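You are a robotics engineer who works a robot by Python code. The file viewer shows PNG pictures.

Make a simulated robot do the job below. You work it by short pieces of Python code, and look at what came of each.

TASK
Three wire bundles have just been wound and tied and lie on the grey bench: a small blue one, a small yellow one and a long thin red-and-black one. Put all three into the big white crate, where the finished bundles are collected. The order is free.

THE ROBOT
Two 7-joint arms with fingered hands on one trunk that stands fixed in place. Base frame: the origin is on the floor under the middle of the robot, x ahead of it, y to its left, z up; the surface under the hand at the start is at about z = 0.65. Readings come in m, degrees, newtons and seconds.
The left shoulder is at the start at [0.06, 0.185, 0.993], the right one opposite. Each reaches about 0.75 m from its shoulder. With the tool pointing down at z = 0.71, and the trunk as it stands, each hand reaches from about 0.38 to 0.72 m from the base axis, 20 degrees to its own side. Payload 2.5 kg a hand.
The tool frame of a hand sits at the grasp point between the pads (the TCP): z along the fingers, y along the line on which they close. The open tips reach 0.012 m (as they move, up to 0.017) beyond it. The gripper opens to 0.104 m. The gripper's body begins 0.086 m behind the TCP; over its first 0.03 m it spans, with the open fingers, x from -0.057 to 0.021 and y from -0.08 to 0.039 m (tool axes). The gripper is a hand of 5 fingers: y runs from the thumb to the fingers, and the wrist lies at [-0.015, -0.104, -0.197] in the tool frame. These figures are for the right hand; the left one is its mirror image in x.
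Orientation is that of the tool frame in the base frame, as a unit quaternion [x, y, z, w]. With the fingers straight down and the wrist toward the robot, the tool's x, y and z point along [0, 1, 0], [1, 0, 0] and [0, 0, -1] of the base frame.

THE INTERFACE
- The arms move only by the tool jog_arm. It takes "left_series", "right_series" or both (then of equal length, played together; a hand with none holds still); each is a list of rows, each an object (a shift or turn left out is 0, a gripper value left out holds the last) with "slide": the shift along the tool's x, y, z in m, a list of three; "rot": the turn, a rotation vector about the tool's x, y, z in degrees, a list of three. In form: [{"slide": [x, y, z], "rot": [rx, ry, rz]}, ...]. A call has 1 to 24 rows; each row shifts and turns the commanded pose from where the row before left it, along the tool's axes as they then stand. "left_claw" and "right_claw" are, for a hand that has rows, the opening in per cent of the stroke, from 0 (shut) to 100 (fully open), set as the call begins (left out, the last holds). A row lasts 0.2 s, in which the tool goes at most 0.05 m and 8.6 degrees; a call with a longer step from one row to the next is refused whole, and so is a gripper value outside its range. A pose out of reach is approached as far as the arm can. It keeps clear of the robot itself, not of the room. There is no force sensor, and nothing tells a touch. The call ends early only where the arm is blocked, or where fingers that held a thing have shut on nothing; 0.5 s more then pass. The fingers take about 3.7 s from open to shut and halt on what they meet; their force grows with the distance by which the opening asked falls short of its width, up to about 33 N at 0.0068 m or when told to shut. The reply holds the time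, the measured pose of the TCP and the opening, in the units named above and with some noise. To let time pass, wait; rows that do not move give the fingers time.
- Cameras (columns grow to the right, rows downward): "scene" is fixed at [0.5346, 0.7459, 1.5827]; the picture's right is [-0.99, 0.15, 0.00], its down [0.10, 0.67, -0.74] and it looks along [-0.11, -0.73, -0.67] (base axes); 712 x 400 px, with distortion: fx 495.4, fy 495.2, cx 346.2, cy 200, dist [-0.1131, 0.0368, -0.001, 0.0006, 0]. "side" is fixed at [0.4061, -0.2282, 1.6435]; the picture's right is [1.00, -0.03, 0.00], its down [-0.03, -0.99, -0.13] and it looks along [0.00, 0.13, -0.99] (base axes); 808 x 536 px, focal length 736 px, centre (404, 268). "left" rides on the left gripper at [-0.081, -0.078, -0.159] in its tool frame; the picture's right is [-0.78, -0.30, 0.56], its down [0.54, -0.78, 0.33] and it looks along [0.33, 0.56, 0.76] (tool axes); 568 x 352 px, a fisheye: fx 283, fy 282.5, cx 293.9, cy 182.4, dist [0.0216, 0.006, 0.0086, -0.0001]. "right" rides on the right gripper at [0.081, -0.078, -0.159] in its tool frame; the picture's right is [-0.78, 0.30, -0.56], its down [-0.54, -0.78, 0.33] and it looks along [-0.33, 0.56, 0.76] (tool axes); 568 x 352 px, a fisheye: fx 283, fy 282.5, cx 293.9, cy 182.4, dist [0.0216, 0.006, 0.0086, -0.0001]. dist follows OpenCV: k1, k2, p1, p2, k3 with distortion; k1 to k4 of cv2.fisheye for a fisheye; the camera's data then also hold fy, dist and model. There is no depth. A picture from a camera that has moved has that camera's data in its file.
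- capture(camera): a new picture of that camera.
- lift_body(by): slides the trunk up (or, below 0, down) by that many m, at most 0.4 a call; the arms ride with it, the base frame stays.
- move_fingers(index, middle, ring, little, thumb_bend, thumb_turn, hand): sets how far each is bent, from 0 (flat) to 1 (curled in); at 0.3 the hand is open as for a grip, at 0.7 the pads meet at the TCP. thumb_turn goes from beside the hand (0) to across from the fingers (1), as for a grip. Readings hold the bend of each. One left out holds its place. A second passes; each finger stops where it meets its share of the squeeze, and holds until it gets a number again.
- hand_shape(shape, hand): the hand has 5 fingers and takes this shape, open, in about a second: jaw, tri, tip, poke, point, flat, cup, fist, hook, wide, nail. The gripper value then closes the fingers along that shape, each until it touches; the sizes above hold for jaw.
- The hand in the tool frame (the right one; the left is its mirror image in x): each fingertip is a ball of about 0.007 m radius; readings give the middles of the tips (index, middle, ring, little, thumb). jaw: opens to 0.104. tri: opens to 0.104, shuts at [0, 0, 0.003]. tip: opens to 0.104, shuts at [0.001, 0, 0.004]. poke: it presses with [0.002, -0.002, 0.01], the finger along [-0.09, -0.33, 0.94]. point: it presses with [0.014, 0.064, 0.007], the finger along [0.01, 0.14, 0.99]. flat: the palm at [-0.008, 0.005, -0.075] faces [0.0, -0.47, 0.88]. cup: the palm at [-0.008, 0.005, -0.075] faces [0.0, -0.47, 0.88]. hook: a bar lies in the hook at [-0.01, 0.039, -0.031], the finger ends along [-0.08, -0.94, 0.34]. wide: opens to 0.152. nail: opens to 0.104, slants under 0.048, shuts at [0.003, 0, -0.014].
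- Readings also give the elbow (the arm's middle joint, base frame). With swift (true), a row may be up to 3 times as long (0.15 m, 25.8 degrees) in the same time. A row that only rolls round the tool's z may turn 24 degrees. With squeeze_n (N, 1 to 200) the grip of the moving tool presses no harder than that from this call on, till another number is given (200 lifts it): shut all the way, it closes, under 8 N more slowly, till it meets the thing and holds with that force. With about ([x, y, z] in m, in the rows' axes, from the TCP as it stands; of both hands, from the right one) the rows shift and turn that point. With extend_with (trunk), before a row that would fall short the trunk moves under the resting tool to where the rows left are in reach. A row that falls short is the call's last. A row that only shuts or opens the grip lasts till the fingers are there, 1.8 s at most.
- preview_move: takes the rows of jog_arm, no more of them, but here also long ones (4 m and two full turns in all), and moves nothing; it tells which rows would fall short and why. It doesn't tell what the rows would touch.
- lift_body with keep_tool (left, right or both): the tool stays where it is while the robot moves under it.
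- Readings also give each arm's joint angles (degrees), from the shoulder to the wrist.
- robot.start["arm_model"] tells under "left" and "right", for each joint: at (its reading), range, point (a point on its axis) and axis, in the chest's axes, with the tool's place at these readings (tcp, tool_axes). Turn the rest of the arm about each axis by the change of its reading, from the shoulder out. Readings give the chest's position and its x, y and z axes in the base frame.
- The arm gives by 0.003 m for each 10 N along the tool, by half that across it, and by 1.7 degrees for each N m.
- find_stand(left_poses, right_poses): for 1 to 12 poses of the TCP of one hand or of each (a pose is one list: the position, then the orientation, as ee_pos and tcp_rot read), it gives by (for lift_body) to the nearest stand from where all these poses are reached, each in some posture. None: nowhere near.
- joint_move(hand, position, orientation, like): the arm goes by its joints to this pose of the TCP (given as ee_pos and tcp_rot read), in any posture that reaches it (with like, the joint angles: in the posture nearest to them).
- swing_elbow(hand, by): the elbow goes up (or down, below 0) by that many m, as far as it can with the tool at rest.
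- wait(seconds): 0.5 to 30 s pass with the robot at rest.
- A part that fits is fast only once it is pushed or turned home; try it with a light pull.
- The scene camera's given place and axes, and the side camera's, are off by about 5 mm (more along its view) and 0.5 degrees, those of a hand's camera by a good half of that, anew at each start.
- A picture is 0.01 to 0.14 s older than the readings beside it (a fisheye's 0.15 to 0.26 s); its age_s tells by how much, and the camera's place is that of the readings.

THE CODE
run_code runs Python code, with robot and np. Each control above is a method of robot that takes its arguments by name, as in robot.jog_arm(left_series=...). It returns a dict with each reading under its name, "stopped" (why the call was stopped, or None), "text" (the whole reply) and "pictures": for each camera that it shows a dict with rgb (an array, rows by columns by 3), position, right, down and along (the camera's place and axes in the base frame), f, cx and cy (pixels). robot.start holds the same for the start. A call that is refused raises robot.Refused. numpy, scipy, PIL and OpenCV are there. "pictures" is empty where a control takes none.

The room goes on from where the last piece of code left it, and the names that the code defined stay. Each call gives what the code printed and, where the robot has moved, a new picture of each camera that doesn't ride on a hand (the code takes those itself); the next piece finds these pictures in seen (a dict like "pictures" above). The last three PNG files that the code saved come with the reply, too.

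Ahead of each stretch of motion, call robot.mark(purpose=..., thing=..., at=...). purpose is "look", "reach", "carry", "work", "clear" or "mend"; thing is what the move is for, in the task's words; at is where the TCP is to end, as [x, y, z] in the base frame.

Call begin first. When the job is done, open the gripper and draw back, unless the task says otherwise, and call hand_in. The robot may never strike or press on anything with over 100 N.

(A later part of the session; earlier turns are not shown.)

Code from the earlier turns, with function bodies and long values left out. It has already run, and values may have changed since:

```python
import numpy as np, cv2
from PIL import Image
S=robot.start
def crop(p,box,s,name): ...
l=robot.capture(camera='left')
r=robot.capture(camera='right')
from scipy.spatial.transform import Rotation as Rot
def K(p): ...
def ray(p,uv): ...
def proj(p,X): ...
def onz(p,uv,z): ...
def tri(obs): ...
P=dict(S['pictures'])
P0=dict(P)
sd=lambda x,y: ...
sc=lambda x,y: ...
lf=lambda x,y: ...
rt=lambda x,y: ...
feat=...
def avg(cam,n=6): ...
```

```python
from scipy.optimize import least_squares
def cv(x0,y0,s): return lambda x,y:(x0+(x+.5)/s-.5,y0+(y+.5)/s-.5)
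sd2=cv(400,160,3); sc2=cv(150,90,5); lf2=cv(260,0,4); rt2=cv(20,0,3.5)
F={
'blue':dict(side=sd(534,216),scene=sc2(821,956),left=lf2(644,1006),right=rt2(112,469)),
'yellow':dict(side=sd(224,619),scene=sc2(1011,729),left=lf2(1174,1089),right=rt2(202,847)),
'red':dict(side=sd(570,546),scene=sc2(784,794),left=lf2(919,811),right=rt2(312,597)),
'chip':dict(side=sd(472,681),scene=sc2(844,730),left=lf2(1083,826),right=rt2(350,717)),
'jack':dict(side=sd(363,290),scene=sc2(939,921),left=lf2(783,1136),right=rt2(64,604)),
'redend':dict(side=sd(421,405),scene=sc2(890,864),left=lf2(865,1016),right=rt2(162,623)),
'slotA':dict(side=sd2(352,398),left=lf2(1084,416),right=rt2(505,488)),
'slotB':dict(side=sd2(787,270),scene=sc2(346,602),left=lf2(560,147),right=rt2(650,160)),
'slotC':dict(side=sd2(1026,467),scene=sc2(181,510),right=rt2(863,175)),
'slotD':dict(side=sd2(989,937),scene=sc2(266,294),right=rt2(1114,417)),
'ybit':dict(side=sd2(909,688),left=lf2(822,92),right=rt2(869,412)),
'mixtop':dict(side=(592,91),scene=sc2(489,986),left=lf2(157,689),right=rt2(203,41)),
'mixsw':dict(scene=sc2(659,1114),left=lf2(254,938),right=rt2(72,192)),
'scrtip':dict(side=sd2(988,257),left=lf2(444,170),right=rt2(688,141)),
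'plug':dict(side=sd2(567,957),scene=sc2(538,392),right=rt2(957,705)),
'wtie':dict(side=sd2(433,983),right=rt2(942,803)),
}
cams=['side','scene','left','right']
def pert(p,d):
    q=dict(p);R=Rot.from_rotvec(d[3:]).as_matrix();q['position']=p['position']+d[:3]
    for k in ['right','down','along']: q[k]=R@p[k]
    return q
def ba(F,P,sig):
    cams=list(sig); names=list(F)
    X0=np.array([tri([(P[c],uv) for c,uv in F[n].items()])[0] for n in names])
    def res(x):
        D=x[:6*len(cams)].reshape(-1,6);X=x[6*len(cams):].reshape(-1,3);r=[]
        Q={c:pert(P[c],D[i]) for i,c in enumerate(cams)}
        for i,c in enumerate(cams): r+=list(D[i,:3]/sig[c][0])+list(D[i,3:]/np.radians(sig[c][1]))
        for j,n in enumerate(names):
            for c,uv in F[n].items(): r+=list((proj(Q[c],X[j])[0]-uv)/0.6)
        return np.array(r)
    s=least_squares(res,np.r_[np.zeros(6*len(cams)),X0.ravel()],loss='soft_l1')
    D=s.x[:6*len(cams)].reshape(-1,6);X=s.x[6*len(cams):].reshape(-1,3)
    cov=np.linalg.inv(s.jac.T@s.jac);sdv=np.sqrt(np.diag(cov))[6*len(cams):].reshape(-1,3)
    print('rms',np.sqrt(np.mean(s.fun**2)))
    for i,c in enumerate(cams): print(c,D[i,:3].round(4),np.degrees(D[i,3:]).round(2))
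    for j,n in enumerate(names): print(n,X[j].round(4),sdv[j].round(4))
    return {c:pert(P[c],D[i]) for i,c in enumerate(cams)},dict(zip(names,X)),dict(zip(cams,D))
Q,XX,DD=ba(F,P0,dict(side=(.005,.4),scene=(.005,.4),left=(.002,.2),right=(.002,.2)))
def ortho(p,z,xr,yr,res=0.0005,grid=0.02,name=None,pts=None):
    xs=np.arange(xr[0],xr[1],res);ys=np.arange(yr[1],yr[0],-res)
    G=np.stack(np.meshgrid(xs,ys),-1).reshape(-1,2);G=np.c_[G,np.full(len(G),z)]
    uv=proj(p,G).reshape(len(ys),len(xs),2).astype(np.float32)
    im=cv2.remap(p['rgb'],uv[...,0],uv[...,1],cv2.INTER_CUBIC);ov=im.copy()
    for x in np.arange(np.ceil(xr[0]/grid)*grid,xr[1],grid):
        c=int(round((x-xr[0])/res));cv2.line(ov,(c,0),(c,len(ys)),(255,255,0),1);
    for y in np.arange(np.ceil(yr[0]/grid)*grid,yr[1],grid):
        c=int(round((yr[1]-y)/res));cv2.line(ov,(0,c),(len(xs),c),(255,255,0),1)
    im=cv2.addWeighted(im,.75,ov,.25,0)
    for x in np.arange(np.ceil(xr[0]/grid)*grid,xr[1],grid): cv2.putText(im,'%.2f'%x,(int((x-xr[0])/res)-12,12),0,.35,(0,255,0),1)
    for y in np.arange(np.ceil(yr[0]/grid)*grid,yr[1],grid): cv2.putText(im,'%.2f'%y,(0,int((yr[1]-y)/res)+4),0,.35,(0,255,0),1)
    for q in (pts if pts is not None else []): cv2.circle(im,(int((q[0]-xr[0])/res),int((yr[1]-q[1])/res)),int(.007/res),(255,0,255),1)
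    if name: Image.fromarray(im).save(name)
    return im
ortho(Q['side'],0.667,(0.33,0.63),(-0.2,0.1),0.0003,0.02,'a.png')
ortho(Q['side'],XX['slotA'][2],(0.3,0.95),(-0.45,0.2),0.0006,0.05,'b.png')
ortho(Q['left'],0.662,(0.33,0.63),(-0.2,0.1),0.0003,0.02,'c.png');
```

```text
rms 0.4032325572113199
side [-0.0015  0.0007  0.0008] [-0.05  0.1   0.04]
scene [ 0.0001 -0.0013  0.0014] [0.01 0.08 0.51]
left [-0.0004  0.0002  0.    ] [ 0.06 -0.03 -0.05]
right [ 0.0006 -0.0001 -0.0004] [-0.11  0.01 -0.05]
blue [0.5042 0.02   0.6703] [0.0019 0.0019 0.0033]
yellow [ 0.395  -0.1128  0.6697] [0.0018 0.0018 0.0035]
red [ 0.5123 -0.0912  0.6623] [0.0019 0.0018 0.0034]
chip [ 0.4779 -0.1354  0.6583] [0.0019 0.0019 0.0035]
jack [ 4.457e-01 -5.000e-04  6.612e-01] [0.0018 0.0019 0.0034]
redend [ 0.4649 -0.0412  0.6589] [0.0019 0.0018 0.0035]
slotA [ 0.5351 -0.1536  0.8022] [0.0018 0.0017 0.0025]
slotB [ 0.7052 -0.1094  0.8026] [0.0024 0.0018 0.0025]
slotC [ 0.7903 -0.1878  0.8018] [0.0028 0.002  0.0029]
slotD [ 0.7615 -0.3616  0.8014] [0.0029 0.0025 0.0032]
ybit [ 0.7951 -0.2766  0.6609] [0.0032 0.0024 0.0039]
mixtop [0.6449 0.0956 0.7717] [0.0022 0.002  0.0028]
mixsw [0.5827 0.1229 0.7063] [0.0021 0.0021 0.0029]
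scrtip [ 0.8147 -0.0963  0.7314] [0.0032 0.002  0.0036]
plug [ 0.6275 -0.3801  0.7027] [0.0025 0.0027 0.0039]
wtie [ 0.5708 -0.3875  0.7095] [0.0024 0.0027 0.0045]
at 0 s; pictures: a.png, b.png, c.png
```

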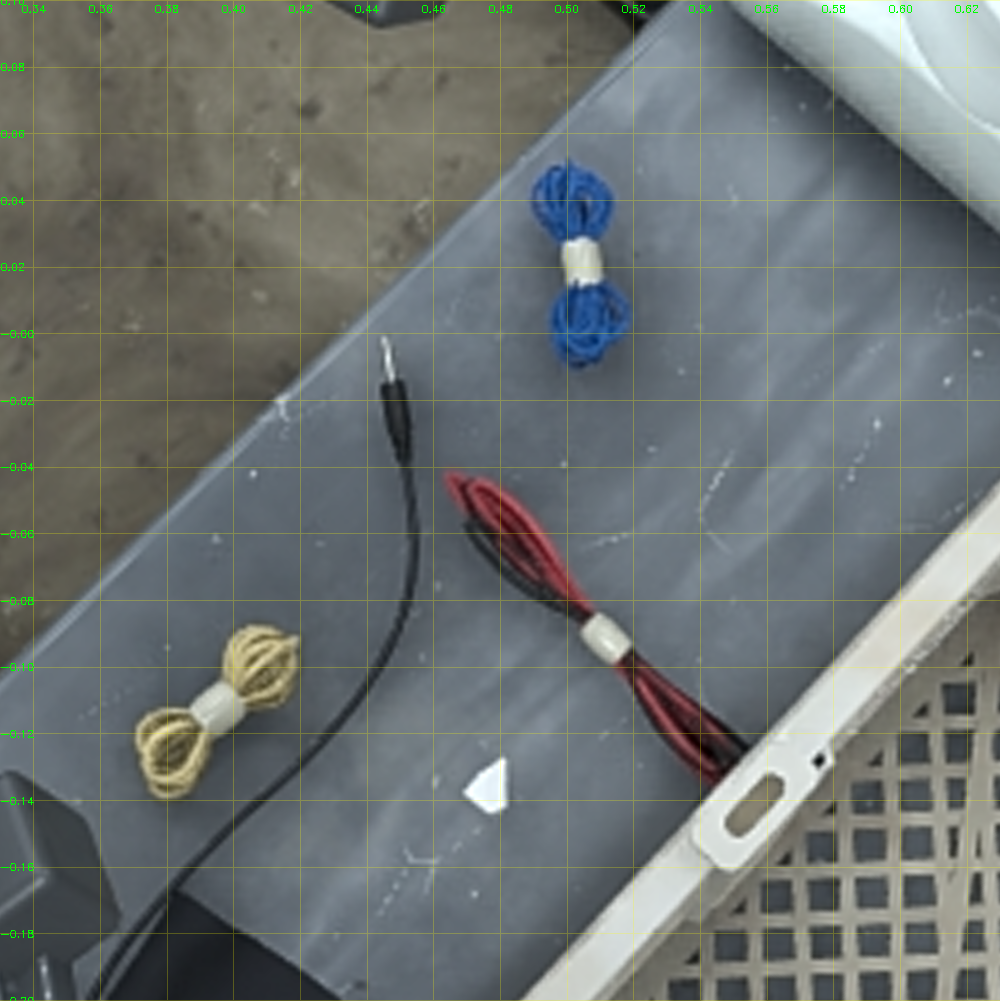

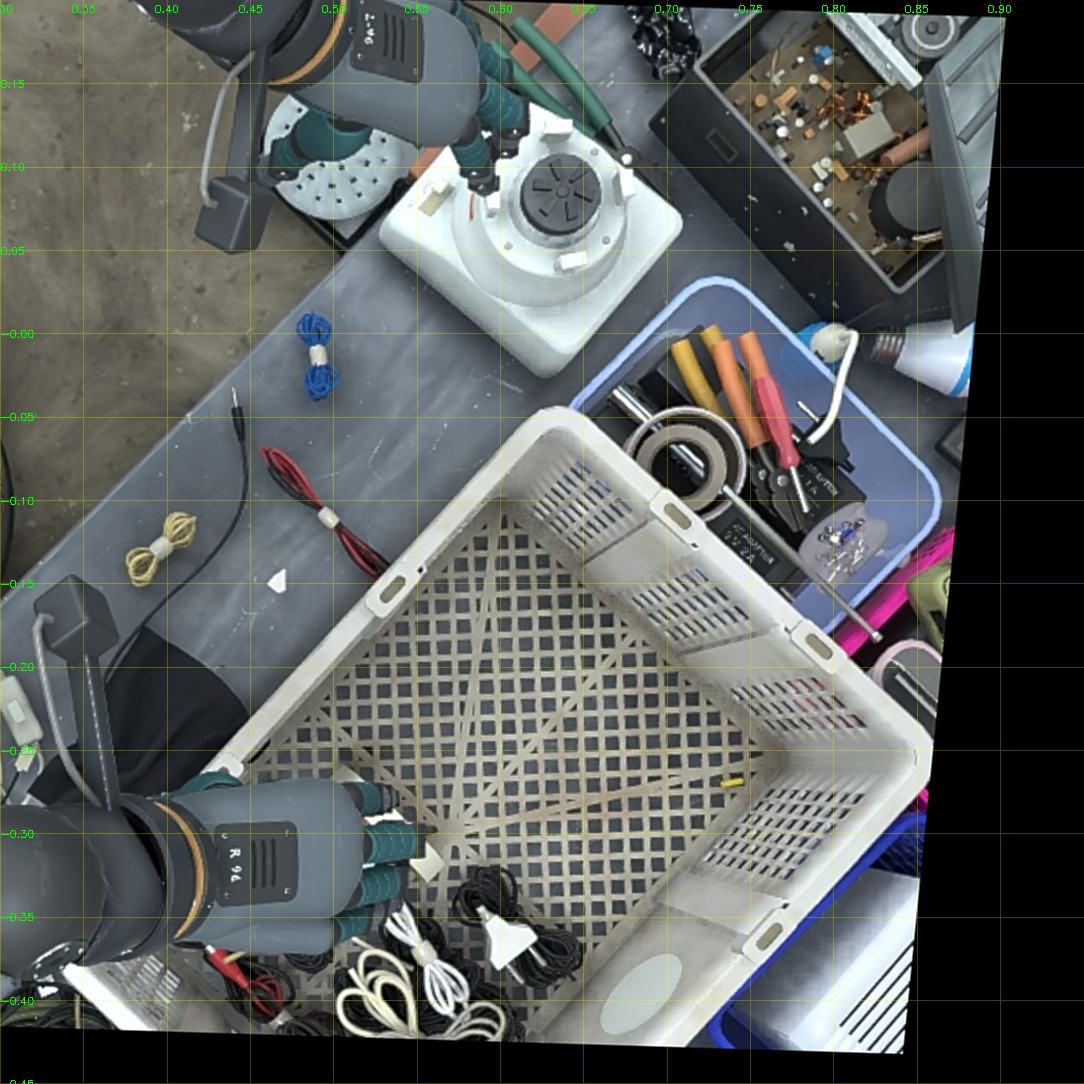

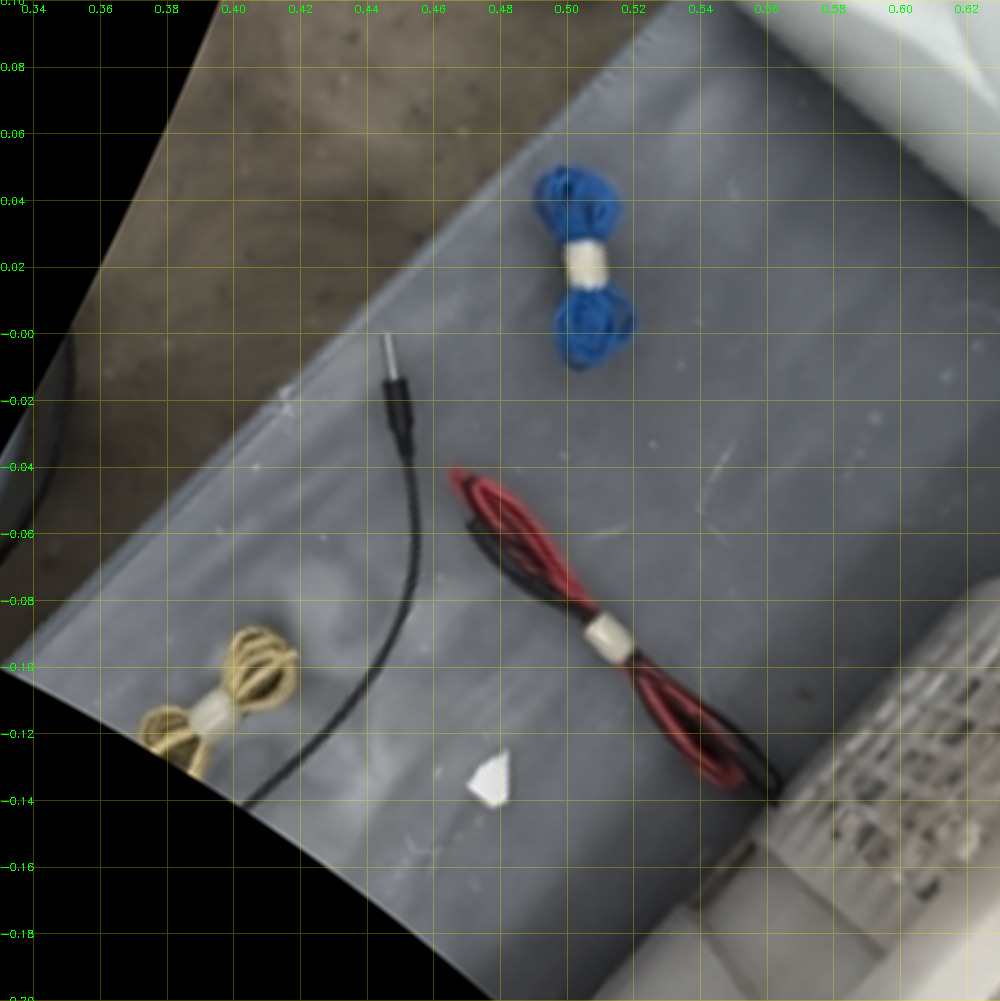

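```python
from scipy.spatial.transform import Slerp
from scipy.interpolate import BSpline
R0=Rot.from_matrix(np.array([[0,1,0],[1,0,0],[0,0,-1.]]).T)
def ori(yaw,roll=0,pitch=0): return Rot.from_euler('z',yaw,degrees=True)*R0*Rot.from_euler('y',roll,degrees=True)*Rot.from_euler('x',pitch,degrees=True)
cmd={h:(np.array(S[h+'_ee_pos']),Rot.from_quat(S[h+'_tcp_rot'])) for h in ['left','right']}
def path(start,ctrl,Rend,n,rw=(0,1),ease=0.25):
    p0,Ra=start;C=np.array([p0]+[np.array(c,float) for c in ctrl]);k=min(2,len(C)-1)
    t=np.r_[[0]*k,np.linspace(0,1,len(C)-k+1),[1]*k];pts=BSpline(t,C,k)(np.linspace(0,1,600))
    s=np.r_[0,np.cumsum(np.linalg.norm(np.diff(pts,axis=0),axis=1))];s/=s[-1]
    tt=(np.arange(n)+.5)/n;v=np.sin(np.clip(np.minimum(tt,1-tt)/ease,0,1)*np.pi/2);f=np.cumsum(v)/v.sum()
    sl=Slerp([0,1],Rot.concatenate([Ra,Rend]));out=[]
    for a in f:
        w=float(np.clip((a-rw[0])/(rw[1]-rw[0]),0,1));w=.5*w+.5*w*w*(3-2*w)
        out.append((np.array([np.interp(a,s,pts[:,i]) for i in range(3)]),sl(min(w,1))))
    return out
def rows(start,poses):
    p,R=start;o=[]
    for q,Rq in poses:
        o.append(dict(slide=[float(x) for x in R.inv().apply(q-p)],rot=[float(x) for x in (R.inv()*Rq).as_rotvec(degrees=True)]));p,R=q,Rq
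    return o
def mx(rw): return max(np.linalg.norm(r['slide']) for r in rw).round(4),max(np.linalg.norm(r['rot']) for r in rw).round(2)
U=np.array([.68,.733,0]);V=np.array([.733,-.68,0]);O=np.array([.45,-.233,0])
uv=lambda X:(((np.array(X)-O)@U).round(3),((np.array(X)-O)@V).round(3))
for a,b in [((285,690),(668,785)),((447,850),(864,725))]:
    X=tri([(Q['side'],sd2(*a)),(Q['right'],rt2(*b))]);print('tape',X,uv(X[0]))
keyp=[((.395,-.113,.72),ori(-46)),((.395,-.113,.672),ori(-46)),((.42,-.13,.85),ori(-40)),((.635,-.265,.85),ori(-5)),((.64,-.268,.68),ori(-5)),((.63,-.25,.85),ori(-5)),
((.504,.02,.84),ori(5)),((.504,.02,.672),ori(5)),((.504,.0,.85),ori(5)),((.65,-.2,.85),ori(5)),((.65,-.2,.68),ori(5)),((.64,-.2,.85),ori(5)),((.49,-.07,.85),ori(45,-8)),((.512,-.091,.667),ori(45,-8)),((.48,-.06,.85),ori(45,-8)),((.61,-.22,.85),ori(20)),((.61,-.22,.675),ori(20))]
keyp=[(np.array(a),b) for a,b in keyp]
print(ori(45,-8).apply([0,0,-1]))
print(robot.preview_move(right_series=rows(cmd['right'],keyp[:2]),left_series=rows(cmd['left'],[(np.array([.44,.31,.887]),ori(0))]*2))['text'])
print(robot.preview_move(right_series=rows(cmd['right'],keyp),left_series=rows(cmd['left'],[(np.array([.44,.31,.887]),ori(0))]*len(keyp)))['text'])
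```

```text
tape (array([ 0.5169, -0.2683,  0.6934]), [0.0008, 0.0008]) (np.float64(0.02), np.float64(0.073))
tape (array([ 0.5778, -0.3323,  0.7209]), [0.001, 0.001]) (np.float64(0.014), np.float64(0.161))
[-0.09841024  0.09841024  0.99026807]
right hand would fall short: row 1, 2 (row 1: joint 1, 2 at its end (1 is at the shoulder); short by 0.055 m and 9.0 degrees; another posture of the arm reaches the last pose; with extend_with the robot looks for a place from which the rows are in reach)
left fingertips at the last pose, as now bent (base frame): [[0.497, 0.305, 0.883], [0.498, 0.322, 0.882], [0.499, 0.339, 0.886], [0.496, 0.354, 0.905], [0.38, 0.311, 0.884]]
right fingertips at the last pose, as now bent (base frame): [[0.44, -0.151, 0.669], [0.428, -0.163, 0.668], [0.416, -0.175, 0.672], [0.404, -0.184, 0.691], [0.354, -0.071, 0.67]]
right hand would fall short: row 1, 2, 3, 5, 6, 7, 8, 9, 10, 11, 12, 14, 15, 17 (row 1: joint 1, 2 at its end (1 is at the shoulder); short by 0.055 m and 9.0 degrees; another posture of the arm reaches the last pose; with extend_with the robot looks for a place from which the rows are in reach)
left fingertips at the last pose, as now bent (base frame): [[0.497, 0.305, 0.883], [0.498, 0.322, 0.882], [0.499, 0.339, 0.886], [0.496, 0.354, 0.905], [0.38, 0.311, 0.884]]
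right fingertips at the last pose, as now bent (base frame): [[0.663, -0.195, 0.672], [0.669, -0.21, 0.672], [0.675, -0.226, 0.676], [0.678, -0.241, 0.695], [0.555, -0.24, 0.673]]
at 0 s; pictures: scene, side
```

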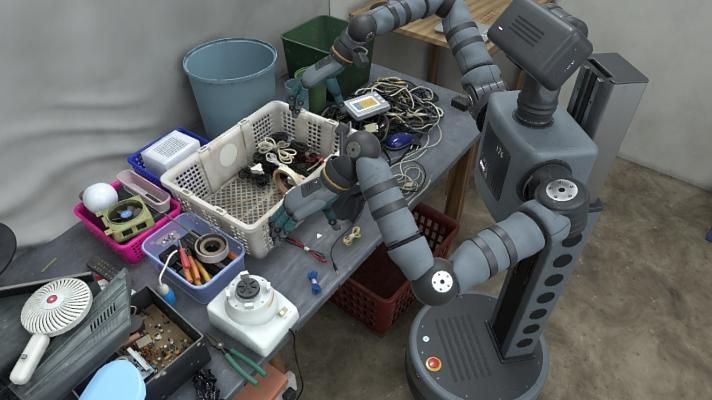

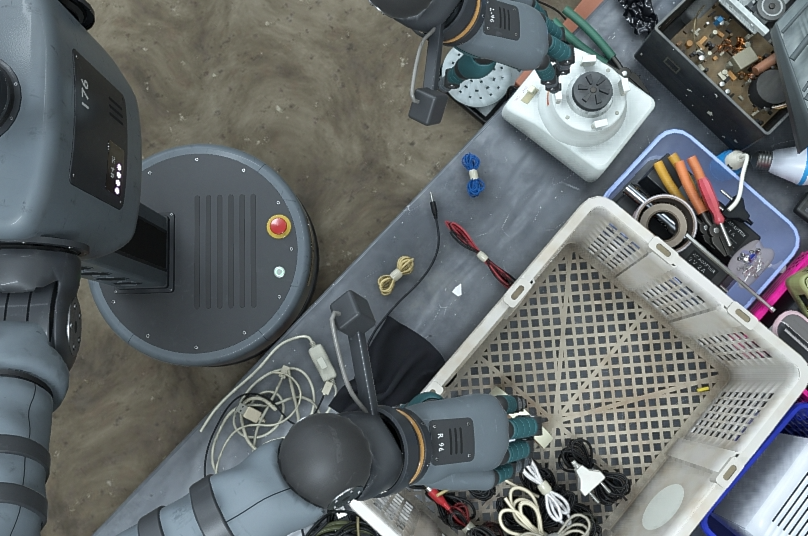

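```python
AM=S['arm_model'];CP=np.array(S['chest position']);CA=np.array(S['chest axes']).T
def rod(a,t):
    Kx=np.array([[0,-a[2],a[1]],[a[2],0,-a[0]],[-a[1],a[0],0]]);return np.eye(3)+np.sin(t)*Kx+(1-np.cos(t))*Kx@Kx
def fk(h,q,dz=0):
    m=AM[h];R=CA.copy();t=CP+[0,0,dz];pts=[];axs=[]
    for i in range(7):
        a=np.array(m['axis'][i]);a=a/np.linalg.norm(a);p=np.array(m['point'][i]);pts.append(R@p+t);axs.append(R@a)
        Ri=rod(a,np.radians(q[i]-m['at'][i]));t=t+R@(p-Ri@p);R=R@Ri
    return R@np.array(m['tcp'])+t,R@np.array(m['tool_axes']).T,np.array(pts),np.array(axs)
print(fk('right',AM['right']['at'])[:3])
def ik(h,p,R,q0,ez=None,dz=0,it=80):
    rg=np.array(AM[h]['range']);q=np.array(q0,float);Rm=R.as_matrix()
    for _ in range(it):
        t,Rt,pts,axs=fk(h,q,dz);e=np.r_[p-t,.3*Rot.from_matrix(Rm@Rt.T).as_rotvec()]
        J=np.vstack([np.cross(axs,t-pts).T,.3*axs.T])
        if ez is not None:
            je=np.cross(axs,pts[3]-pts)[:,2];je[3:]=0;J=np.vstack([J,.3*je]);e=np.r_[e,.3*(ez-pts[3][2])]
        if np.linalg.norm(e)<1e-4:break
        dq=J.T@np.linalg.solve(J@J.T+1e-4*np.eye(len(e)),e);dq*=min(1,.3/np.abs(dq).max())
        q=np.clip(q+np.degrees(dq),rg[:,0],rg[:,1])
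    return q,np.linalg.norm(e),pts[3]
np.set_printoptions(suppress=True,linewidth=160)
rng=np.random.default_rng(0);rg=np.array(AM['right']['range'])
for i in [1,2,3,4,6,7,10,12,13,16]:
    p,R=keyp[i];print(i,p)
    for ez in [.88,.95,1.02,1.09,1.16]:
        sols=[]
        for k in range(14):
            q,e,el=ik('right',p,R,rng.uniform(rg[:,0],rg[:,1])*[.3,.3,.8,.5,1,1,.6]+[60,0,0,30,0,0,0],ez,it=50)
            if e<1e-3 and not any(np.abs(q-s).max()<5 for s in sols): sols.append(q);print('   ',ez,q.round(0),el.round(3))
```

```text
(array([ 0.44826713, -0.27355527,  0.94025328]), array([[-8.03700000e-04,  1.00002393e+00,  2.80020000e-03],
       [ 1.00000098e+00,  7.92850000e-04,  1.01300000e-04],
       [ 1.02220000e-04,  2.80066000e-03, -1.00002515e+00]]), array([[ 0.05992585, -0.12378907,  0.99285562],
       [ 0.05993826, -0.18398918,  0.9928894 ],
       [ 0.07012057, -0.25013745,  1.03847969],
       [ 0.11315418, -0.39994894,  1.1472574 ],
       [ 0.1928667 , -0.37373828,  1.15179133],
       [ 0.34329716, -0.28869256,  1.13712798],
       [ 0.37653547, -0.28863781,  1.0933044 ]]))
1 [ 0.395 -0.113  0.672]
    0.88 [  62.   30.  -88.  116. -146.  113.  -54.] [ 0.276 -0.301  0.88 ]
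    0.88 [  62.   30.  -88.  116.   34. -113.  126.] [ 0.276 -0.301  0.88 ]
    0.95 [  82.   27. -109.  116.   49. -101.  140.] [ 0.305 -0.291  0.95 ]
    0.95 [  82.   27. -109.  116. -131.  101.  -40.] [ 0.305 -0.291  0.95 ]
    1.02 [  99.   19. -128.  116.   60.  -86.  151.] [ 0.32  -0.255  1.02 ]
    1.02 [  99.   19. -128.  116. -120.   86.  -29.] [ 0.32  -0.255  1.02 ]
2 [ 0.42 -0.13  0.85]
    1.02 [  96.   36.  -84.  120. -114.  115.  -64.] [ 0.289 -0.325  1.02 ]
    1.02 [  96.   36.  -84.  120.   66. -115.  116.] [ 0.289 -0.325  1.02 ]
    1.09 [ 116.   34. -106.  120.   77.  -99.  122.] [ 0.273 -0.32   1.09 ]
    1.09 [ 116.   34. -106.  120. -103.   99.  -58.] [ 0.273 -0.32   1.09 ]
    1.16 [ 135.   26. -127.  120.   87.  -80.  125.] [ 0.246 -0.288  1.16 ]
    1.16 [ 135.   26. -127.  120.  -93.   80.  -55.] [ 0.246 -0.288  1.16 ]
3 [ 0.635 -0.265  0.85 ]
    0.95 [ 76.  30. -42.  57.  44. -80.  17.] [ 0.296 -0.309  0.95 ]
    0.95 [  76.   30.  -42.   57. -136.   79. -163.] [ 0.296 -0.309  0.95 ]
    0.95 [ 78. -10.  47.  57. 142.  82. 153.] [ 0.325 -0.152  0.95 ]
    0.95 [ 78. -10.  47.  57. -38. -82. -27.] [ 0.325 -0.151  0.95 ]
    1.02 [ 97.  38. -91.  57.  77. -62.  27.] [ 0.283 -0.334  1.02 ]
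    1.02 [  97.   38.  -91.   57. -103.   62. -153.] [ 0.283 -0.334  1.02 ]
    1.02 [ 96. -17.  88.  57. -71. -66. -39.] [ 0.322 -0.123  1.02 ]
    1.02 [ 96. -17.  88.  57. 110.  66. 141.] [ 0.322 -0.123  1.02 ]
    1.09 [ 117.   30. -139.   57.  114.  -43.   25.] [ 0.28  -0.308  1.09 ]
    1.09 [114. -11. 129.  57.  74.  46. 141.] [ 0.31  -0.147  1.09 ]
    1.09 [ 117.   30. -139.   57.  -66.   43. -155.] [ 0.28  -0.308  1.09 ]
    1.09 [ 114.  -11.  129.   57. -106.  -46.  -39.] [ 0.31  -0.147  1.09 ]
4 [ 0.64  -0.268  0.68 ]
    0.88 [ 60.  27. -43.  47.  40. -56.  16.] [ 0.28  -0.295  0.88 ]
    0.88 [ 63.  -8.  54.  47. -32. -59. -29.] [ 0.305 -0.161  0.88 ]
    0.88 [ 63.  -8.  54.  47. 148.  59. 151.] [ 0.305 -0.161  0.88 ]
    0.95 [ 82. -12. 104.  47. -68. -43. -45.] [ 0.325 -0.147  0.95 ]
    0.95 [  80.   33. -100.   47.   76.  -39.   30.] [ 0.293 -0.315  0.95 ]
    0.95 [ 82. -12. 104.  47. 112.  43. 135.] [ 0.325 -0.147  0.95 ]
    0.95 [  80.   33. -100.   47. -104.   39. -150.] [ 0.293 -0.315  0.95 ]
6 [0.504 0.02  0.84 ]
    0.88 [  62.    3.  -44.   94. -157.  107. -135.] [ 0.306 -0.182  0.88 ]
    0.88 [  62.    3.  -44.   94.   23. -107.   45.] [ 0.306 -0.182  0.88 ]
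    0.95 [  79.   14.  -67.   94. -135.   96. -118.] [ 0.323 -0.231  0.95 ]
    0.95 [ 79.  14. -67.  94.  45. -96.  62.] [ 0.323 -0.232  0.95 ]
    1.02 [  96.   18.  -88.   94. -119.   82. -107.] [ 0.322 -0.247  1.02 ]
    1.02 [ 96.  18. -88.  94.  61. -82.  73.] [ 0.322 -0.247  1.02 ]
    1.09 [ 113.   15. -109.   94.   74.  -66.   80.] [ 0.307 -0.236  1.09 ]
    1.09 [ 113.   15. -109.   94. -106.   65. -100.] [ 0.307 -0.236  1.09 ]
    1.16 [ 131.    4. -134.   94.  -88.   43.  -97.] [ 0.273 -0.188  1.16 ]
    1.16 [ 131.    4. -134.   94.   92.  -43.   83.] [ 0.273 -0.188  1.16 ]
7 [0.504 0.02  0.672]
    0.88 [ 64.  16. -82.  88.  31. -75.  71.] [ 0.3   -0.239  0.88 ]
    0.88 [  64.   16.  -82.   88. -149.   75. -110.] [ 0.3   -0.239  0.88 ]
    0.95 [  82.   15. -106.   88. -137.   64.  -94.] [ 0.323 -0.234  0.95 ]
    0.95 [  82.   15. -106.   88.   43.  -64.   86.] [ 0.323 -0.234  0.95 ]
    1.02 [  98.    6. -129.   88.   54.  -50.  101.] [ 0.329 -0.198  1.02 ]
    1.02 [  98.    6. -129.   88. -126.   50.  -79.] [ 0.329 -0.198  1.02 ]
10 [ 0.65 -0.2   0.68]
    0.88 [ 61.  19. -41.  44.  40. -56.   7.] [ 0.294 -0.26   0.88 ]
    0.88 [ 62. -11.  46.  44. -27. -60. -30.] [ 0.303 -0.147  0.88 ]
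    0.95 [  81.   25. -103.   43.  -97.   37. -159.] [ 0.309 -0.281  0.95 ]
    0.95 [ 82. -16. 104.  43. 111.  44. 132.] [ 0.321 -0.129  0.95 ]
    0.95 [  81.   25. -103.   43.   84.  -37.   21.] [ 0.309 -0.281  0.95 ]
    0.95 [ 82. -16. 104.  44. -69. -44. -48.] [ 0.321 -0.128  0.95 ]
12 [ 0.49 -0.07  0.85]
    0.88 [ 60.  24. -35. 104.  52. -97.   3.] [ 0.285 -0.285  0.88 ]
    0.95 [ 77.  38. -61. 104.  67. -79.  13.] [ 0.281 -0.335  0.95 ]
    1.02 [ 97.  42. -88. 104.  78. -63.  18.] [ 0.272 -0.35   1.02 ]
    1.09 [ 118.   39. -115.  104.   89.  -45.   21.] [ 0.259 -0.339  1.09 ]
    1.16 [ 136.   27. -141.  104.  109.  -25.   15.] [ 0.242 -0.295  1.16 ]
    1.16 [ 136.   27. -141.  104.  -71.   25. -165.] [ 0.242 -0.295  1.16 ]
13 [ 0.512 -0.091  0.667]
    0.88 [ 58.  39. -71.  93.  54. -52.   6.] [ 0.251 -0.339  0.88 ]
    0.95 [  80.   40. -103.   93.   60.  -37.   20.] [ 0.276 -0.342  0.95 ]
    0.95 [  80.   40. -103.   93. -120.   37. -160.] [ 0.276 -0.342  0.95 ]
    1.02 [ 100.   31. -133.   93.   60.  -20.   41.] [ 0.298 -0.311  1.02 ]
    1.02 [ 100.   31. -133.   93. -120.   20. -139.] [ 0.298 -0.31   1.02 ]
16 [ 0.61  -0.22   0.675]
    0.88 [ 63. -15.  63.  57. 154.  71. 119.] [ 0.301 -0.133  0.88 ]
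    0.88 [ 63. -15.  63.  57. -26. -71. -61.] [ 0.301 -0.133  0.88 ]
    0.95 [  80.   38. -100.   57.   92.  -35.   -0.] [ 0.282 -0.333  0.95 ]
    0.95 [ 82. -17. 104.  57. 126.  59. 102.] [ 0.321 -0.125  0.95 ]
    0.95 [ 82. -17. 104.  57. -54. -59. -78.] [ 0.321 -0.125  0.95 ]
at 0 s; pictures: none, as the robot has not moved
```

```python
qs=np.array(AM['right']['at'])
for p,yaw,ez in [((.395,-.113,.87),-46,1.09),((.385,-.103,.80),-46,1.05),((.395,-.113,.74),-46,1.02),((.504,.02,.87),5,1.05)]:
    q,e,el=ik('right',np.array(p),ori(yaw),[100,30,-105,118,65,-98,128],ez);print(p,q.round(0),e)
    for a in np.linspace(0,1,11):
        t,R,pts,_=fk('right',qs+(q-qs)*a);print('   ',t.round(3),uv(t)[1],'z',R[:,2].round(2),'el',pts[3].round(2),'wr',pts[5].round(2),'cam',(t+R@[.081,-.078,-.159]).round(2))
```

```text
(0.395, -0.113, 0.87) [ 114.   30.  -98.  121.   83. -109.  131.] 4.954449266661528e-06
    [ 0.448 -0.274  0.94 ] 0.026 z [ 0.  0. -1.] el [ 0.11 -0.4   1.15] wr [ 0.34 -0.29  1.14] cam [ 0.37 -0.19  1.1 ]
    [ 0.423 -0.319  0.928] 0.039 z [-0.01  0.17 -0.98] el [ 0.08 -0.43  1.11] wr [ 0.32 -0.34  1.12] cam [ 0.37 -0.25  1.1 ]
    [ 0.404 -0.332  0.902] 0.034 z [-0.01  0.36 -0.93] el [ 0.06 -0.44  1.07] wr [ 0.31 -0.37  1.1 ] cam [ 0.37 -0.29  1.09]
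    [ 0.395 -0.315  0.873] 0.016 z [-0.03  0.52 -0.85] el [ 0.07 -0.45  1.03] wr [ 0.31 -0.38  1.07] cam [ 0.38 -0.3   1.07]
    [ 0.394 -0.276  0.851] -0.012 z [-0.07  0.64 -0.76] el [ 0.09 -0.45  0.99] wr [ 0.32 -0.36  1.04] cam [ 0.4  -0.29  1.04]
    [ 0.394 -0.225  0.838] -0.046 z [-0.14  0.69 -0.71] el [ 0.12 -0.45  0.96] wr [ 0.34 -0.33  1.03] cam [ 0.42 -0.26  1.03]
    [ 0.392 -0.174  0.835] -0.083 z [-0.22  0.68 -0.7 ] el [ 0.17 -0.43  0.95] wr [ 0.36 -0.27  1.03] cam [ 0.43 -0.2   1.02]
    [ 0.387 -0.131  0.836] -0.116 z [-0.28  0.6  -0.75] el [ 0.21 -0.41  0.96] wr [ 0.36 -0.21  1.04] cam [ 0.44 -0.14  1.02]
    [ 0.382 -0.106  0.84 ] -0.136 z [-0.27  0.45 -0.85] el [ 0.25 -0.38  0.99] wr [ 0.35 -0.15  1.06] cam [ 0.43 -0.08  1.03]
    [ 0.384 -0.1    0.849] -0.139 z [-0.18  0.25 -0.95] el [ 0.28 -0.34  1.04] wr [ 0.34 -0.09  1.07] cam [ 0.41 -0.03  1.03]
    [ 0.395 -0.113  0.87 ] -0.122 z [ 0. -0. -1.] el [ 0.28 -0.3   1.09] wr [ 0.31 -0.05  1.07] cam [ 0.4  -0.    1.03]
(0.385, -0.103, 0.8) [ 104.   27. -103.  124.   74. -106.  140.] 2.1908589870407466e-06
    [ 0.448 -0.274  0.94 ] 0.026 z [ 0.  0. -1.] el [ 0.11 -0.4   1.15] wr [ 0.34 -0.29  1.14] cam [ 0.37 -0.19  1.1 ]
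    [ 0.422 -0.321  0.918] 0.039 z [-0.02  0.17 -0.98] el [ 0.08 -0.43  1.11] wr [ 0.32 -0.34  1.12] cam [ 0.37 -0.25  1.09]
    [ 0.401 -0.333  0.882] 0.032 z [-0.04  0.36 -0.93] el [ 0.07 -0.44  1.07] wr [ 0.31 -0.37  1.08] cam [ 0.38 -0.29  1.07]
    [ 0.39  -0.314  0.845] 0.011 z [-0.06  0.52 -0.85] el [ 0.07 -0.45  1.02] wr [ 0.31 -0.37  1.05] cam [ 0.39 -0.3   1.04]
    [ 0.386 -0.272  0.814] -0.02 z [-0.11  0.63 -0.77] el [ 0.09 -0.45  0.98] wr [ 0.32 -0.35  1.01] cam [ 0.41 -0.29  1.01]
    [ 0.383 -0.218  0.795] -0.059 z [-0.18  0.68 -0.71] el [ 0.13 -0.44  0.95] wr [ 0.34 -0.31  0.99] cam [ 0.42 -0.24  0.98]
    [ 0.378 -0.164  0.785] -0.099 z [-0.26  0.66 -0.7 ] el [ 0.17 -0.42  0.94] wr [ 0.36 -0.26  0.99] cam [ 0.43 -0.19  0.97]
    [ 0.371 -0.12   0.78 ] -0.135 z [-0.31  0.58 -0.76] el [ 0.22 -0.4   0.94] wr [ 0.36 -0.19  0.99] cam [ 0.43 -0.12  0.96]
    [ 0.366 -0.095  0.779] -0.156 z [-0.3   0.43 -0.85] el [ 0.26 -0.37  0.97] wr [ 0.35 -0.13  1.  ] cam [ 0.42 -0.06  0.96]
    [ 0.369 -0.09   0.783] -0.157 z [-0.2   0.23 -0.95] el [ 0.29 -0.33  1.  ] wr [ 0.33 -0.08  1.  ] cam [ 0.41 -0.02  0.96]
    [ 0.385 -0.103  0.8  ] -0.136 z [-0. -0. -1.] el [ 0.3  -0.29  1.05] wr [ 0.3  -0.04  1.  ] cam [0.39 0.01 0.96]
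(0.395, -0.113, 0.74) [  98.   27. -111.  122.   63. -100.  142.] 4.183137312302059e-06
    [ 0.448 -0.274  0.94 ] 0.026 z [ 0.  0. -1.] el [ 0.11 -0.4   1.15] wr [ 0.34 -0.29  1.14] cam [ 0.37 -0.19  1.1 ]
    [ 0.424 -0.326  0.911] 0.044 z [-0.03  0.16 -0.99] el [ 0.08 -0.43  1.11] wr [ 0.32 -0.34  1.11] cam [ 0.38 -0.25  1.09]
    [ 0.402 -0.343  0.868] 0.04 z [-0.05  0.34 -0.94] el [ 0.07 -0.44  1.07] wr [ 0.31 -0.37  1.07] cam [ 0.38 -0.29  1.06]
    [ 0.39  -0.327  0.822] 0.02 z [-0.07  0.49 -0.87] el [ 0.07 -0.45  1.02] wr [ 0.31 -0.38  1.03] cam [ 0.39 -0.31  1.02]
    [ 0.384 -0.286  0.783] -0.012 z [-0.12  0.6  -0.79] el [ 0.09 -0.45  0.98] wr [ 0.33 -0.36  0.99] cam [ 0.41 -0.29  0.98]
    [ 0.381 -0.232  0.755] -0.051 z [-0.18  0.65 -0.74] el [ 0.12 -0.44  0.95] wr [ 0.34 -0.31  0.96] cam [ 0.43 -0.25  0.94]
    [ 0.377 -0.176  0.738] -0.092 z [-0.25  0.64 -0.73] el [ 0.17 -0.42  0.93] wr [ 0.36 -0.26  0.95] cam [ 0.44 -0.19  0.92]
    [ 0.371 -0.131  0.728] -0.127 z [-0.3   0.55 -0.78] el [ 0.21 -0.4   0.93] wr [ 0.36 -0.19  0.94] cam [ 0.44 -0.13  0.91]
    [ 0.368 -0.105  0.723] -0.147 z [-0.29  0.41 -0.86] el [ 0.25 -0.37  0.95] wr [ 0.35 -0.13  0.94] cam [ 0.43 -0.07  0.9 ]
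    [ 0.374 -0.1    0.725] -0.146 z [-0.19  0.22 -0.96] el [ 0.29 -0.33  0.98] wr [ 0.33 -0.08  0.94] cam [ 0.41 -0.02  0.9 ]
    [ 0.395 -0.113  0.74 ] -0.122 z [-0. -0. -1.] el [ 0.31 -0.29  1.02] wr [ 0.31 -0.05  0.94] cam [ 0.4 -0.   0.9]
(0.504, 0.02, 0.87) [103.  17. -90.  92.  67. -81.  72.] 3.7021551164059436e-06
    [ 0.448 -0.274  0.94 ] 0.026 z [ 0.  0. -1.] el [ 0.11 -0.4   1.15] wr [ 0.34 -0.29  1.14] cam [ 0.37 -0.19  1.1 ]
    [ 0.44  -0.333  0.934] 0.06 z [ 0.05  0.14 -0.99] el [ 0.08 -0.43  1.11] wr [ 0.33 -0.35  1.12] cam [ 0.37 -0.26  1.1 ]
    [ 0.434 -0.361  0.908] 0.075 z [ 0.08  0.29 -0.96] el [ 0.07 -0.45  1.06] wr [ 0.32 -0.39  1.09] cam [ 0.38 -0.31  1.09]
    [ 0.439 -0.356  0.873] 0.076 z [ 0.08  0.43 -0.9 ] el [ 0.07 -0.45  1.01] wr [ 0.32 -0.41  1.06] cam [ 0.39 -0.33  1.06]
    [ 0.455 -0.32   0.842] 0.063 z [ 0.04  0.55 -0.84] el [ 0.1  -0.45  0.97] wr [ 0.35 -0.4   1.02] cam [ 0.41 -0.32  1.03]
    [ 0.474 -0.262  0.824] 0.038 z [-0.03  0.61 -0.79] el [ 0.14 -0.44  0.94] wr [ 0.38 -0.36  1.  ] cam [ 0.44 -0.28  1.01]
    [ 0.491 -0.191  0.819] 0.002 z [-0.11  0.62 -0.78] el [ 0.19 -0.41  0.92] wr [ 0.41 -0.3   0.99] cam [ 0.46 -0.21  1.01]
    [ 0.5   -0.119  0.825] -0.041 z [-0.19  0.55 -0.81] el [ 0.24 -0.38  0.93] wr [ 0.43 -0.23  1.01] cam [ 0.47 -0.13  1.02]
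    [ 0.501 -0.056  0.837] -0.083 z [-0.21  0.42 -0.89] el [ 0.28 -0.34  0.96] wr [ 0.44 -0.15  1.03] cam [ 0.47 -0.05  1.03]
    [ 0.5   -0.009  0.851] -0.115 z [-0.15  0.23 -0.96] el [ 0.31 -0.29  1.  ] wr [ 0.43 -0.07  1.05] cam [0.45 0.03 1.03]
    [0.504 0.02  0.87 ] -0.132 z [ 0.  0. -1.] el [ 0.32 -0.25  1.05] wr [ 0.4  -0.    1.07] cam [0.42 0.09 1.03]
at 0 s; pictures: none, as the robot has not moved
```

```python
last=None
def rep(r,h='right'):
    global last;last=r
    Rm=Rot.from_quat(r[h+'_tcp_rot'])
    print('stopped',r['stopped'],'t',r['time'],'pos',r[h+'_ee_pos'],'err',(np.array(r[h+'_ee_pos'])-cmd[h][0]).round(4),(cmd[h][1].inv()*Rm).as_rotvec(degrees=True).round(1),'w',r[h+'_gripper_width'],'\n q',r[h+'_joint angles'],'el',r[h+'_elbow'],'chest',r['chest position'],'\n bend',r[h+'_bend'],'tips',r[h+'_fingertips'])
def play(poses,h='right',claw=None,**kw):
    rw=rows(cmd[h],poses);print('rows',len(rw),mx(rw))
    a={h+'_series':rw};pv=robot.preview_move(**a)['text']
    if 'fall short' in pv and 'no row' not in pv.lower(): print(pv);raise RuntimeError('preview')
    if claw is not None:a[h+'_claw']=claw
    r=robot.jog_arm(**a,**kw);cmd[h]=poses[-1];rep(r,h)
    if r['stopped']: print(r['text']);cmd[h]=(np.array(r[h+'_ee_pos']),Rot.from_quat(r[h+'_tcp_rot']));raise RuntimeError('stopped')
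    return r
ps=path(cmd['left'],[(.44,.31,.887)],cmd['left'][1],9)
print(robot.preview_move(left_series=rows(cmd['left'],ps))['text'])
robot.mark(purpose='clear',thing='room over the wire bundles for the right hand',at=[.44,.31,.887])
play(ps,'left')
robot.mark(purpose='reach',thing='small yellow wire bundle',at=[.395,-.113,.671])
r=robot.hand_shape(shape='tri',hand='right');rep(r)
r=robot.joint_move(hand='right',position=[.397,-.115,.885],orientation=[float(x) for x in ori(-46).as_quat()],like=[121,30,-104,120,86,-103,130])
cmd['right']=(np.array([.397,-.115,.885]),ori(-46));rep(r)
H=[P0['right']];H.append(avg('right'));crop(H[-1],(0,0,568,352),2.5,'a.png')
```

```text
every row is in reach
left fingertips at the last pose, as now bent (base frame): [[0.497, 0.305, 0.883], [0.498, 0.322, 0.882], [0.499, 0.339, 0.886], [0.496, 0.354, 0.905], [0.38, 0.311, 0.884]]
rows 9 (np.float64(0.0342), np.float64(0.0))
stopped None t 2.8 pos [0.4381, 0.3112, 0.8866] err [-0.0019  0.0012 -0.0004] [0.  0.  0.2] w 0.1038 
 q [58.1, 74.8, -32.1, 114.1, 72.7, -86.6, 31.5] el [0.1371, 0.443, 0.9627] chest [0.0033, 0.0001, 0.9933] 
 bend [0.3, 0.3, 0.3, 0.3, 0.3, 0.97] tips [[-0.0052, 0.0577, 0.0029], [0.011, 0.0592, 0.0041], [0.0283, 0.0604, 0.0002], [0.0422, 0.0562, -0.0194], [0.0001, -0.0592, 0.0016]]
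stopped None t 3.7 pos [0.4508, -0.2732, 0.9379] err [-0.0003  0.0013 -0.001 ] [0. 0. 0.] w 0.1023 
 q [-12.7, 125.2, 23.1, 109.7, 103.3, -53.7, 37.3] el [0.1163, -0.4016, 1.1475] chest [0.0032, 0.0002, 0.9933] 
 bend [0.31, 0.3, 0.92, 0.92, 0.3, 0.97] tips [[0.0076, 0.0585, 0.0023], [-0.0089, 0.0587, 0.0043], [-0.0245, -0.0083, -0.0502], [-0.0361, -0.0091, -0.0552], [0.0001, -0.0595, 0.0013]]
stopped None t 9.4 pos [0.3965, -0.1148, 0.8845] err [-0.0005  0.0002 -0.0005] [0.1 0.1 0.1] w 0.1023 
 q [124.5, 29.1, -105.7, 120.1, 89.0, -101.9, 130.1] el [0.2673, -0.297, 1.1285] chest [0.0037, 0.0014, 0.9923] 
 bend [0.31, 0.3, 0.95, 0.96, 0.3, 0.97] tips [[0.0076, 0.0585, 0.0023], [-0.0089, 0.0587, 0.0043], [-0.0251, -0.0071, -0.0547], [-0.036, -0.0079, -0.062], [0.0001, -0.0602, 0.0018]]
at 9 s; pictures: scene, side, a.png
```

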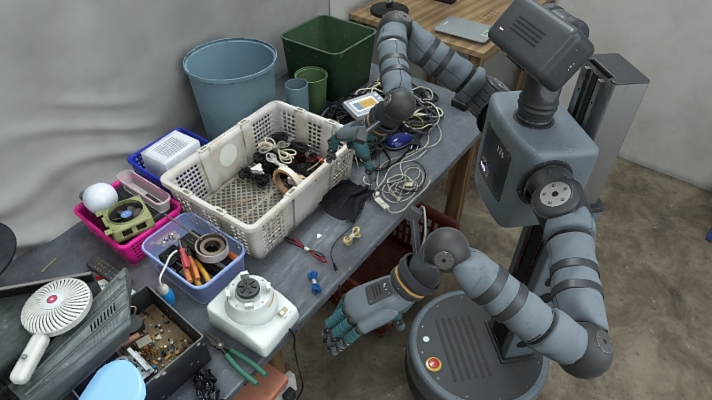

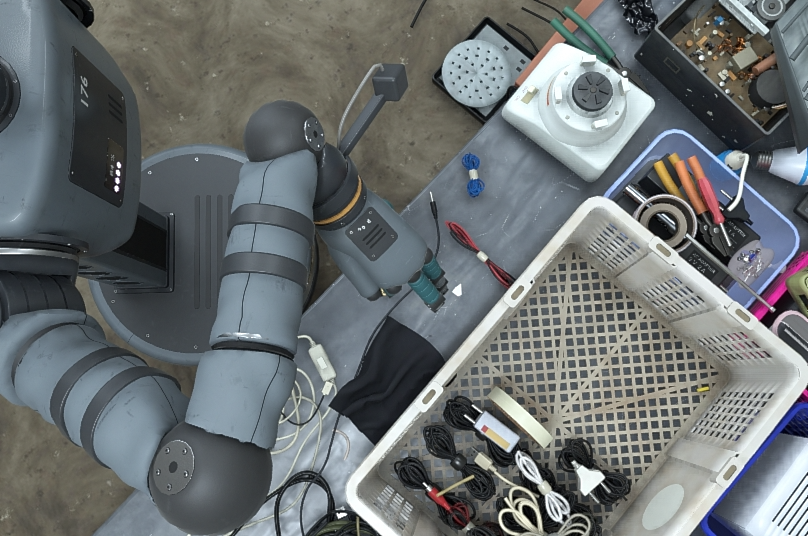

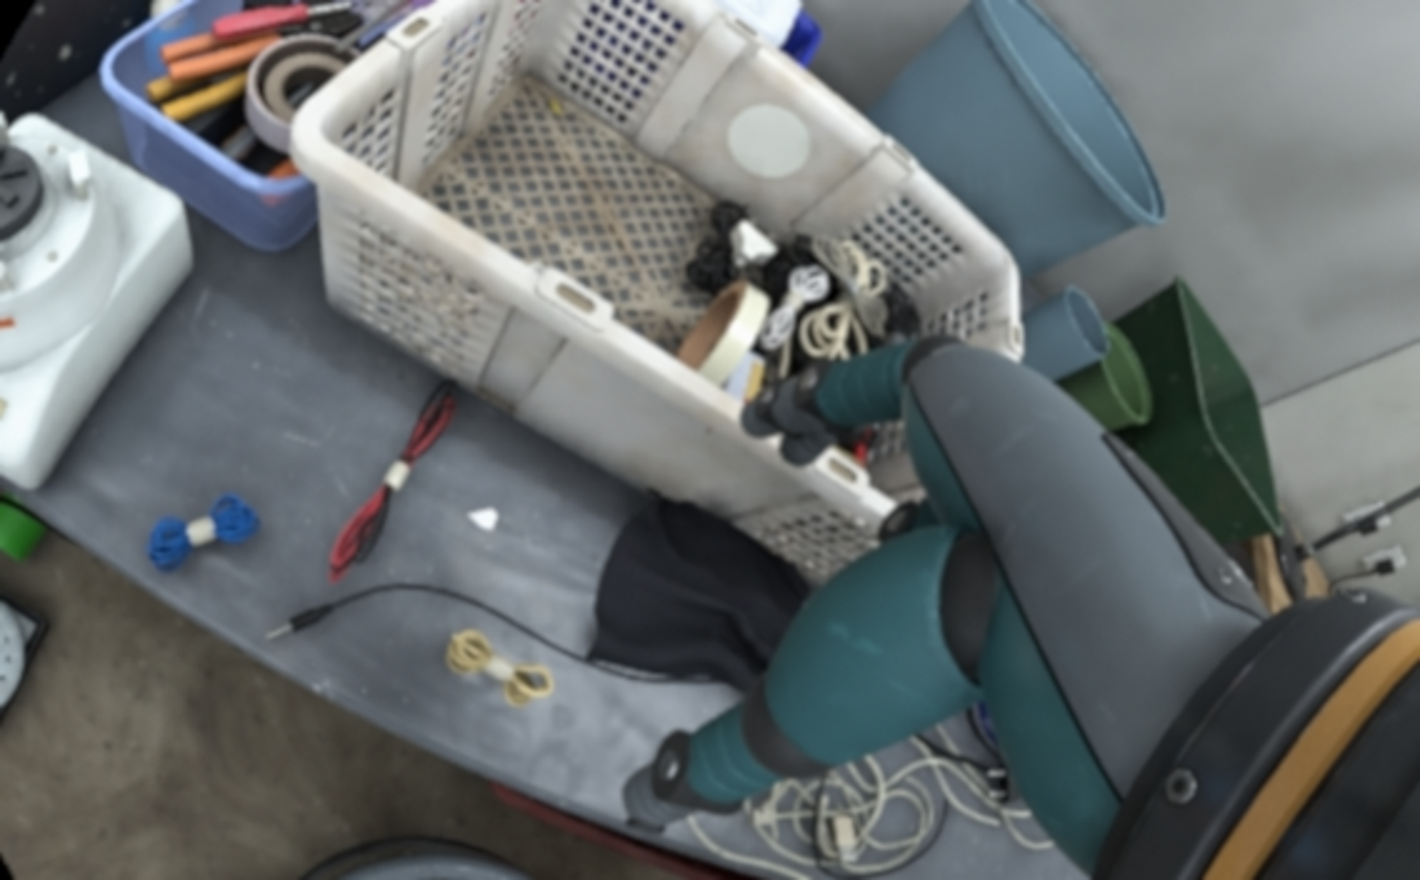

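```python
play(path(cmd['right'],[(.3945,-.1123,.708)],ori(-46),10),claw=33)
H.append(avg('right'))
def over(p,r,box,s,name,extra=[]):
    im=np.array(Image.fromarray(p['rgb']).crop(box).resize((int((box[2]-box[0])*s),int((box[3]-box[1])*s)),Image.BICUBIC))
    T=np.array(r['right_ee_pos'])+Rot.from_quat(r['right_tcp_rot']).apply(np.array(r['right_fingertips'])[[0,1,4]])
    for X in T:
        u=(proj(p,X)[0]-box[:2]+.5)*s-.5;cv2.circle(im,tuple(int(round(a)) for a in u),int(.007*283/np.linalg.norm(X-p['position'])*s),(255,0,255),1)
    for X in extra:
        u=(proj(p,np.array(X))[0]-box[:2]+.5)*s-.5;cv2.drawMarker(im,tuple(int(round(a)) for a in u),(0,255,0),cv2.MARKER_CROSS,10,1)
    Image.fromarray(im).save(name)
over(H[-1],last,(0,60,340,340),4,'a.png',[XX[k] for k in ['blue','yellow','red','chip','jack','redend']])
crop(H[1],(40,130,280,310),5,'b.png')
```

```text
rows 10 (np.float64(0.0215), np.float64(0.0))
stopped None t 11.9 pos [0.3942, -0.1121, 0.7093] err [-0.0003  0.0002  0.0013] [0.1 0.1 0.1] w 0.0349 
 q [101.7, 21.9, -122.9, 120.4, 63.5, -90.9, 148.5] el [0.3127, -0.2714, 1.0349] chest [0.0045, 0.002, 0.9938] 
 bend [0.57, 0.57, 0.95, 0.96, 0.56, 1.0] tips [[0.0084, 0.024, 0.0037], [-0.0087, 0.0244, 0.0043], [-0.0251, -0.0071, -0.0547], [-0.036, -0.0079, -0.062], [0.0002, -0.0248, 0.0027]]
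at 12 s; pictures: scene, side, a.png, b.png
```

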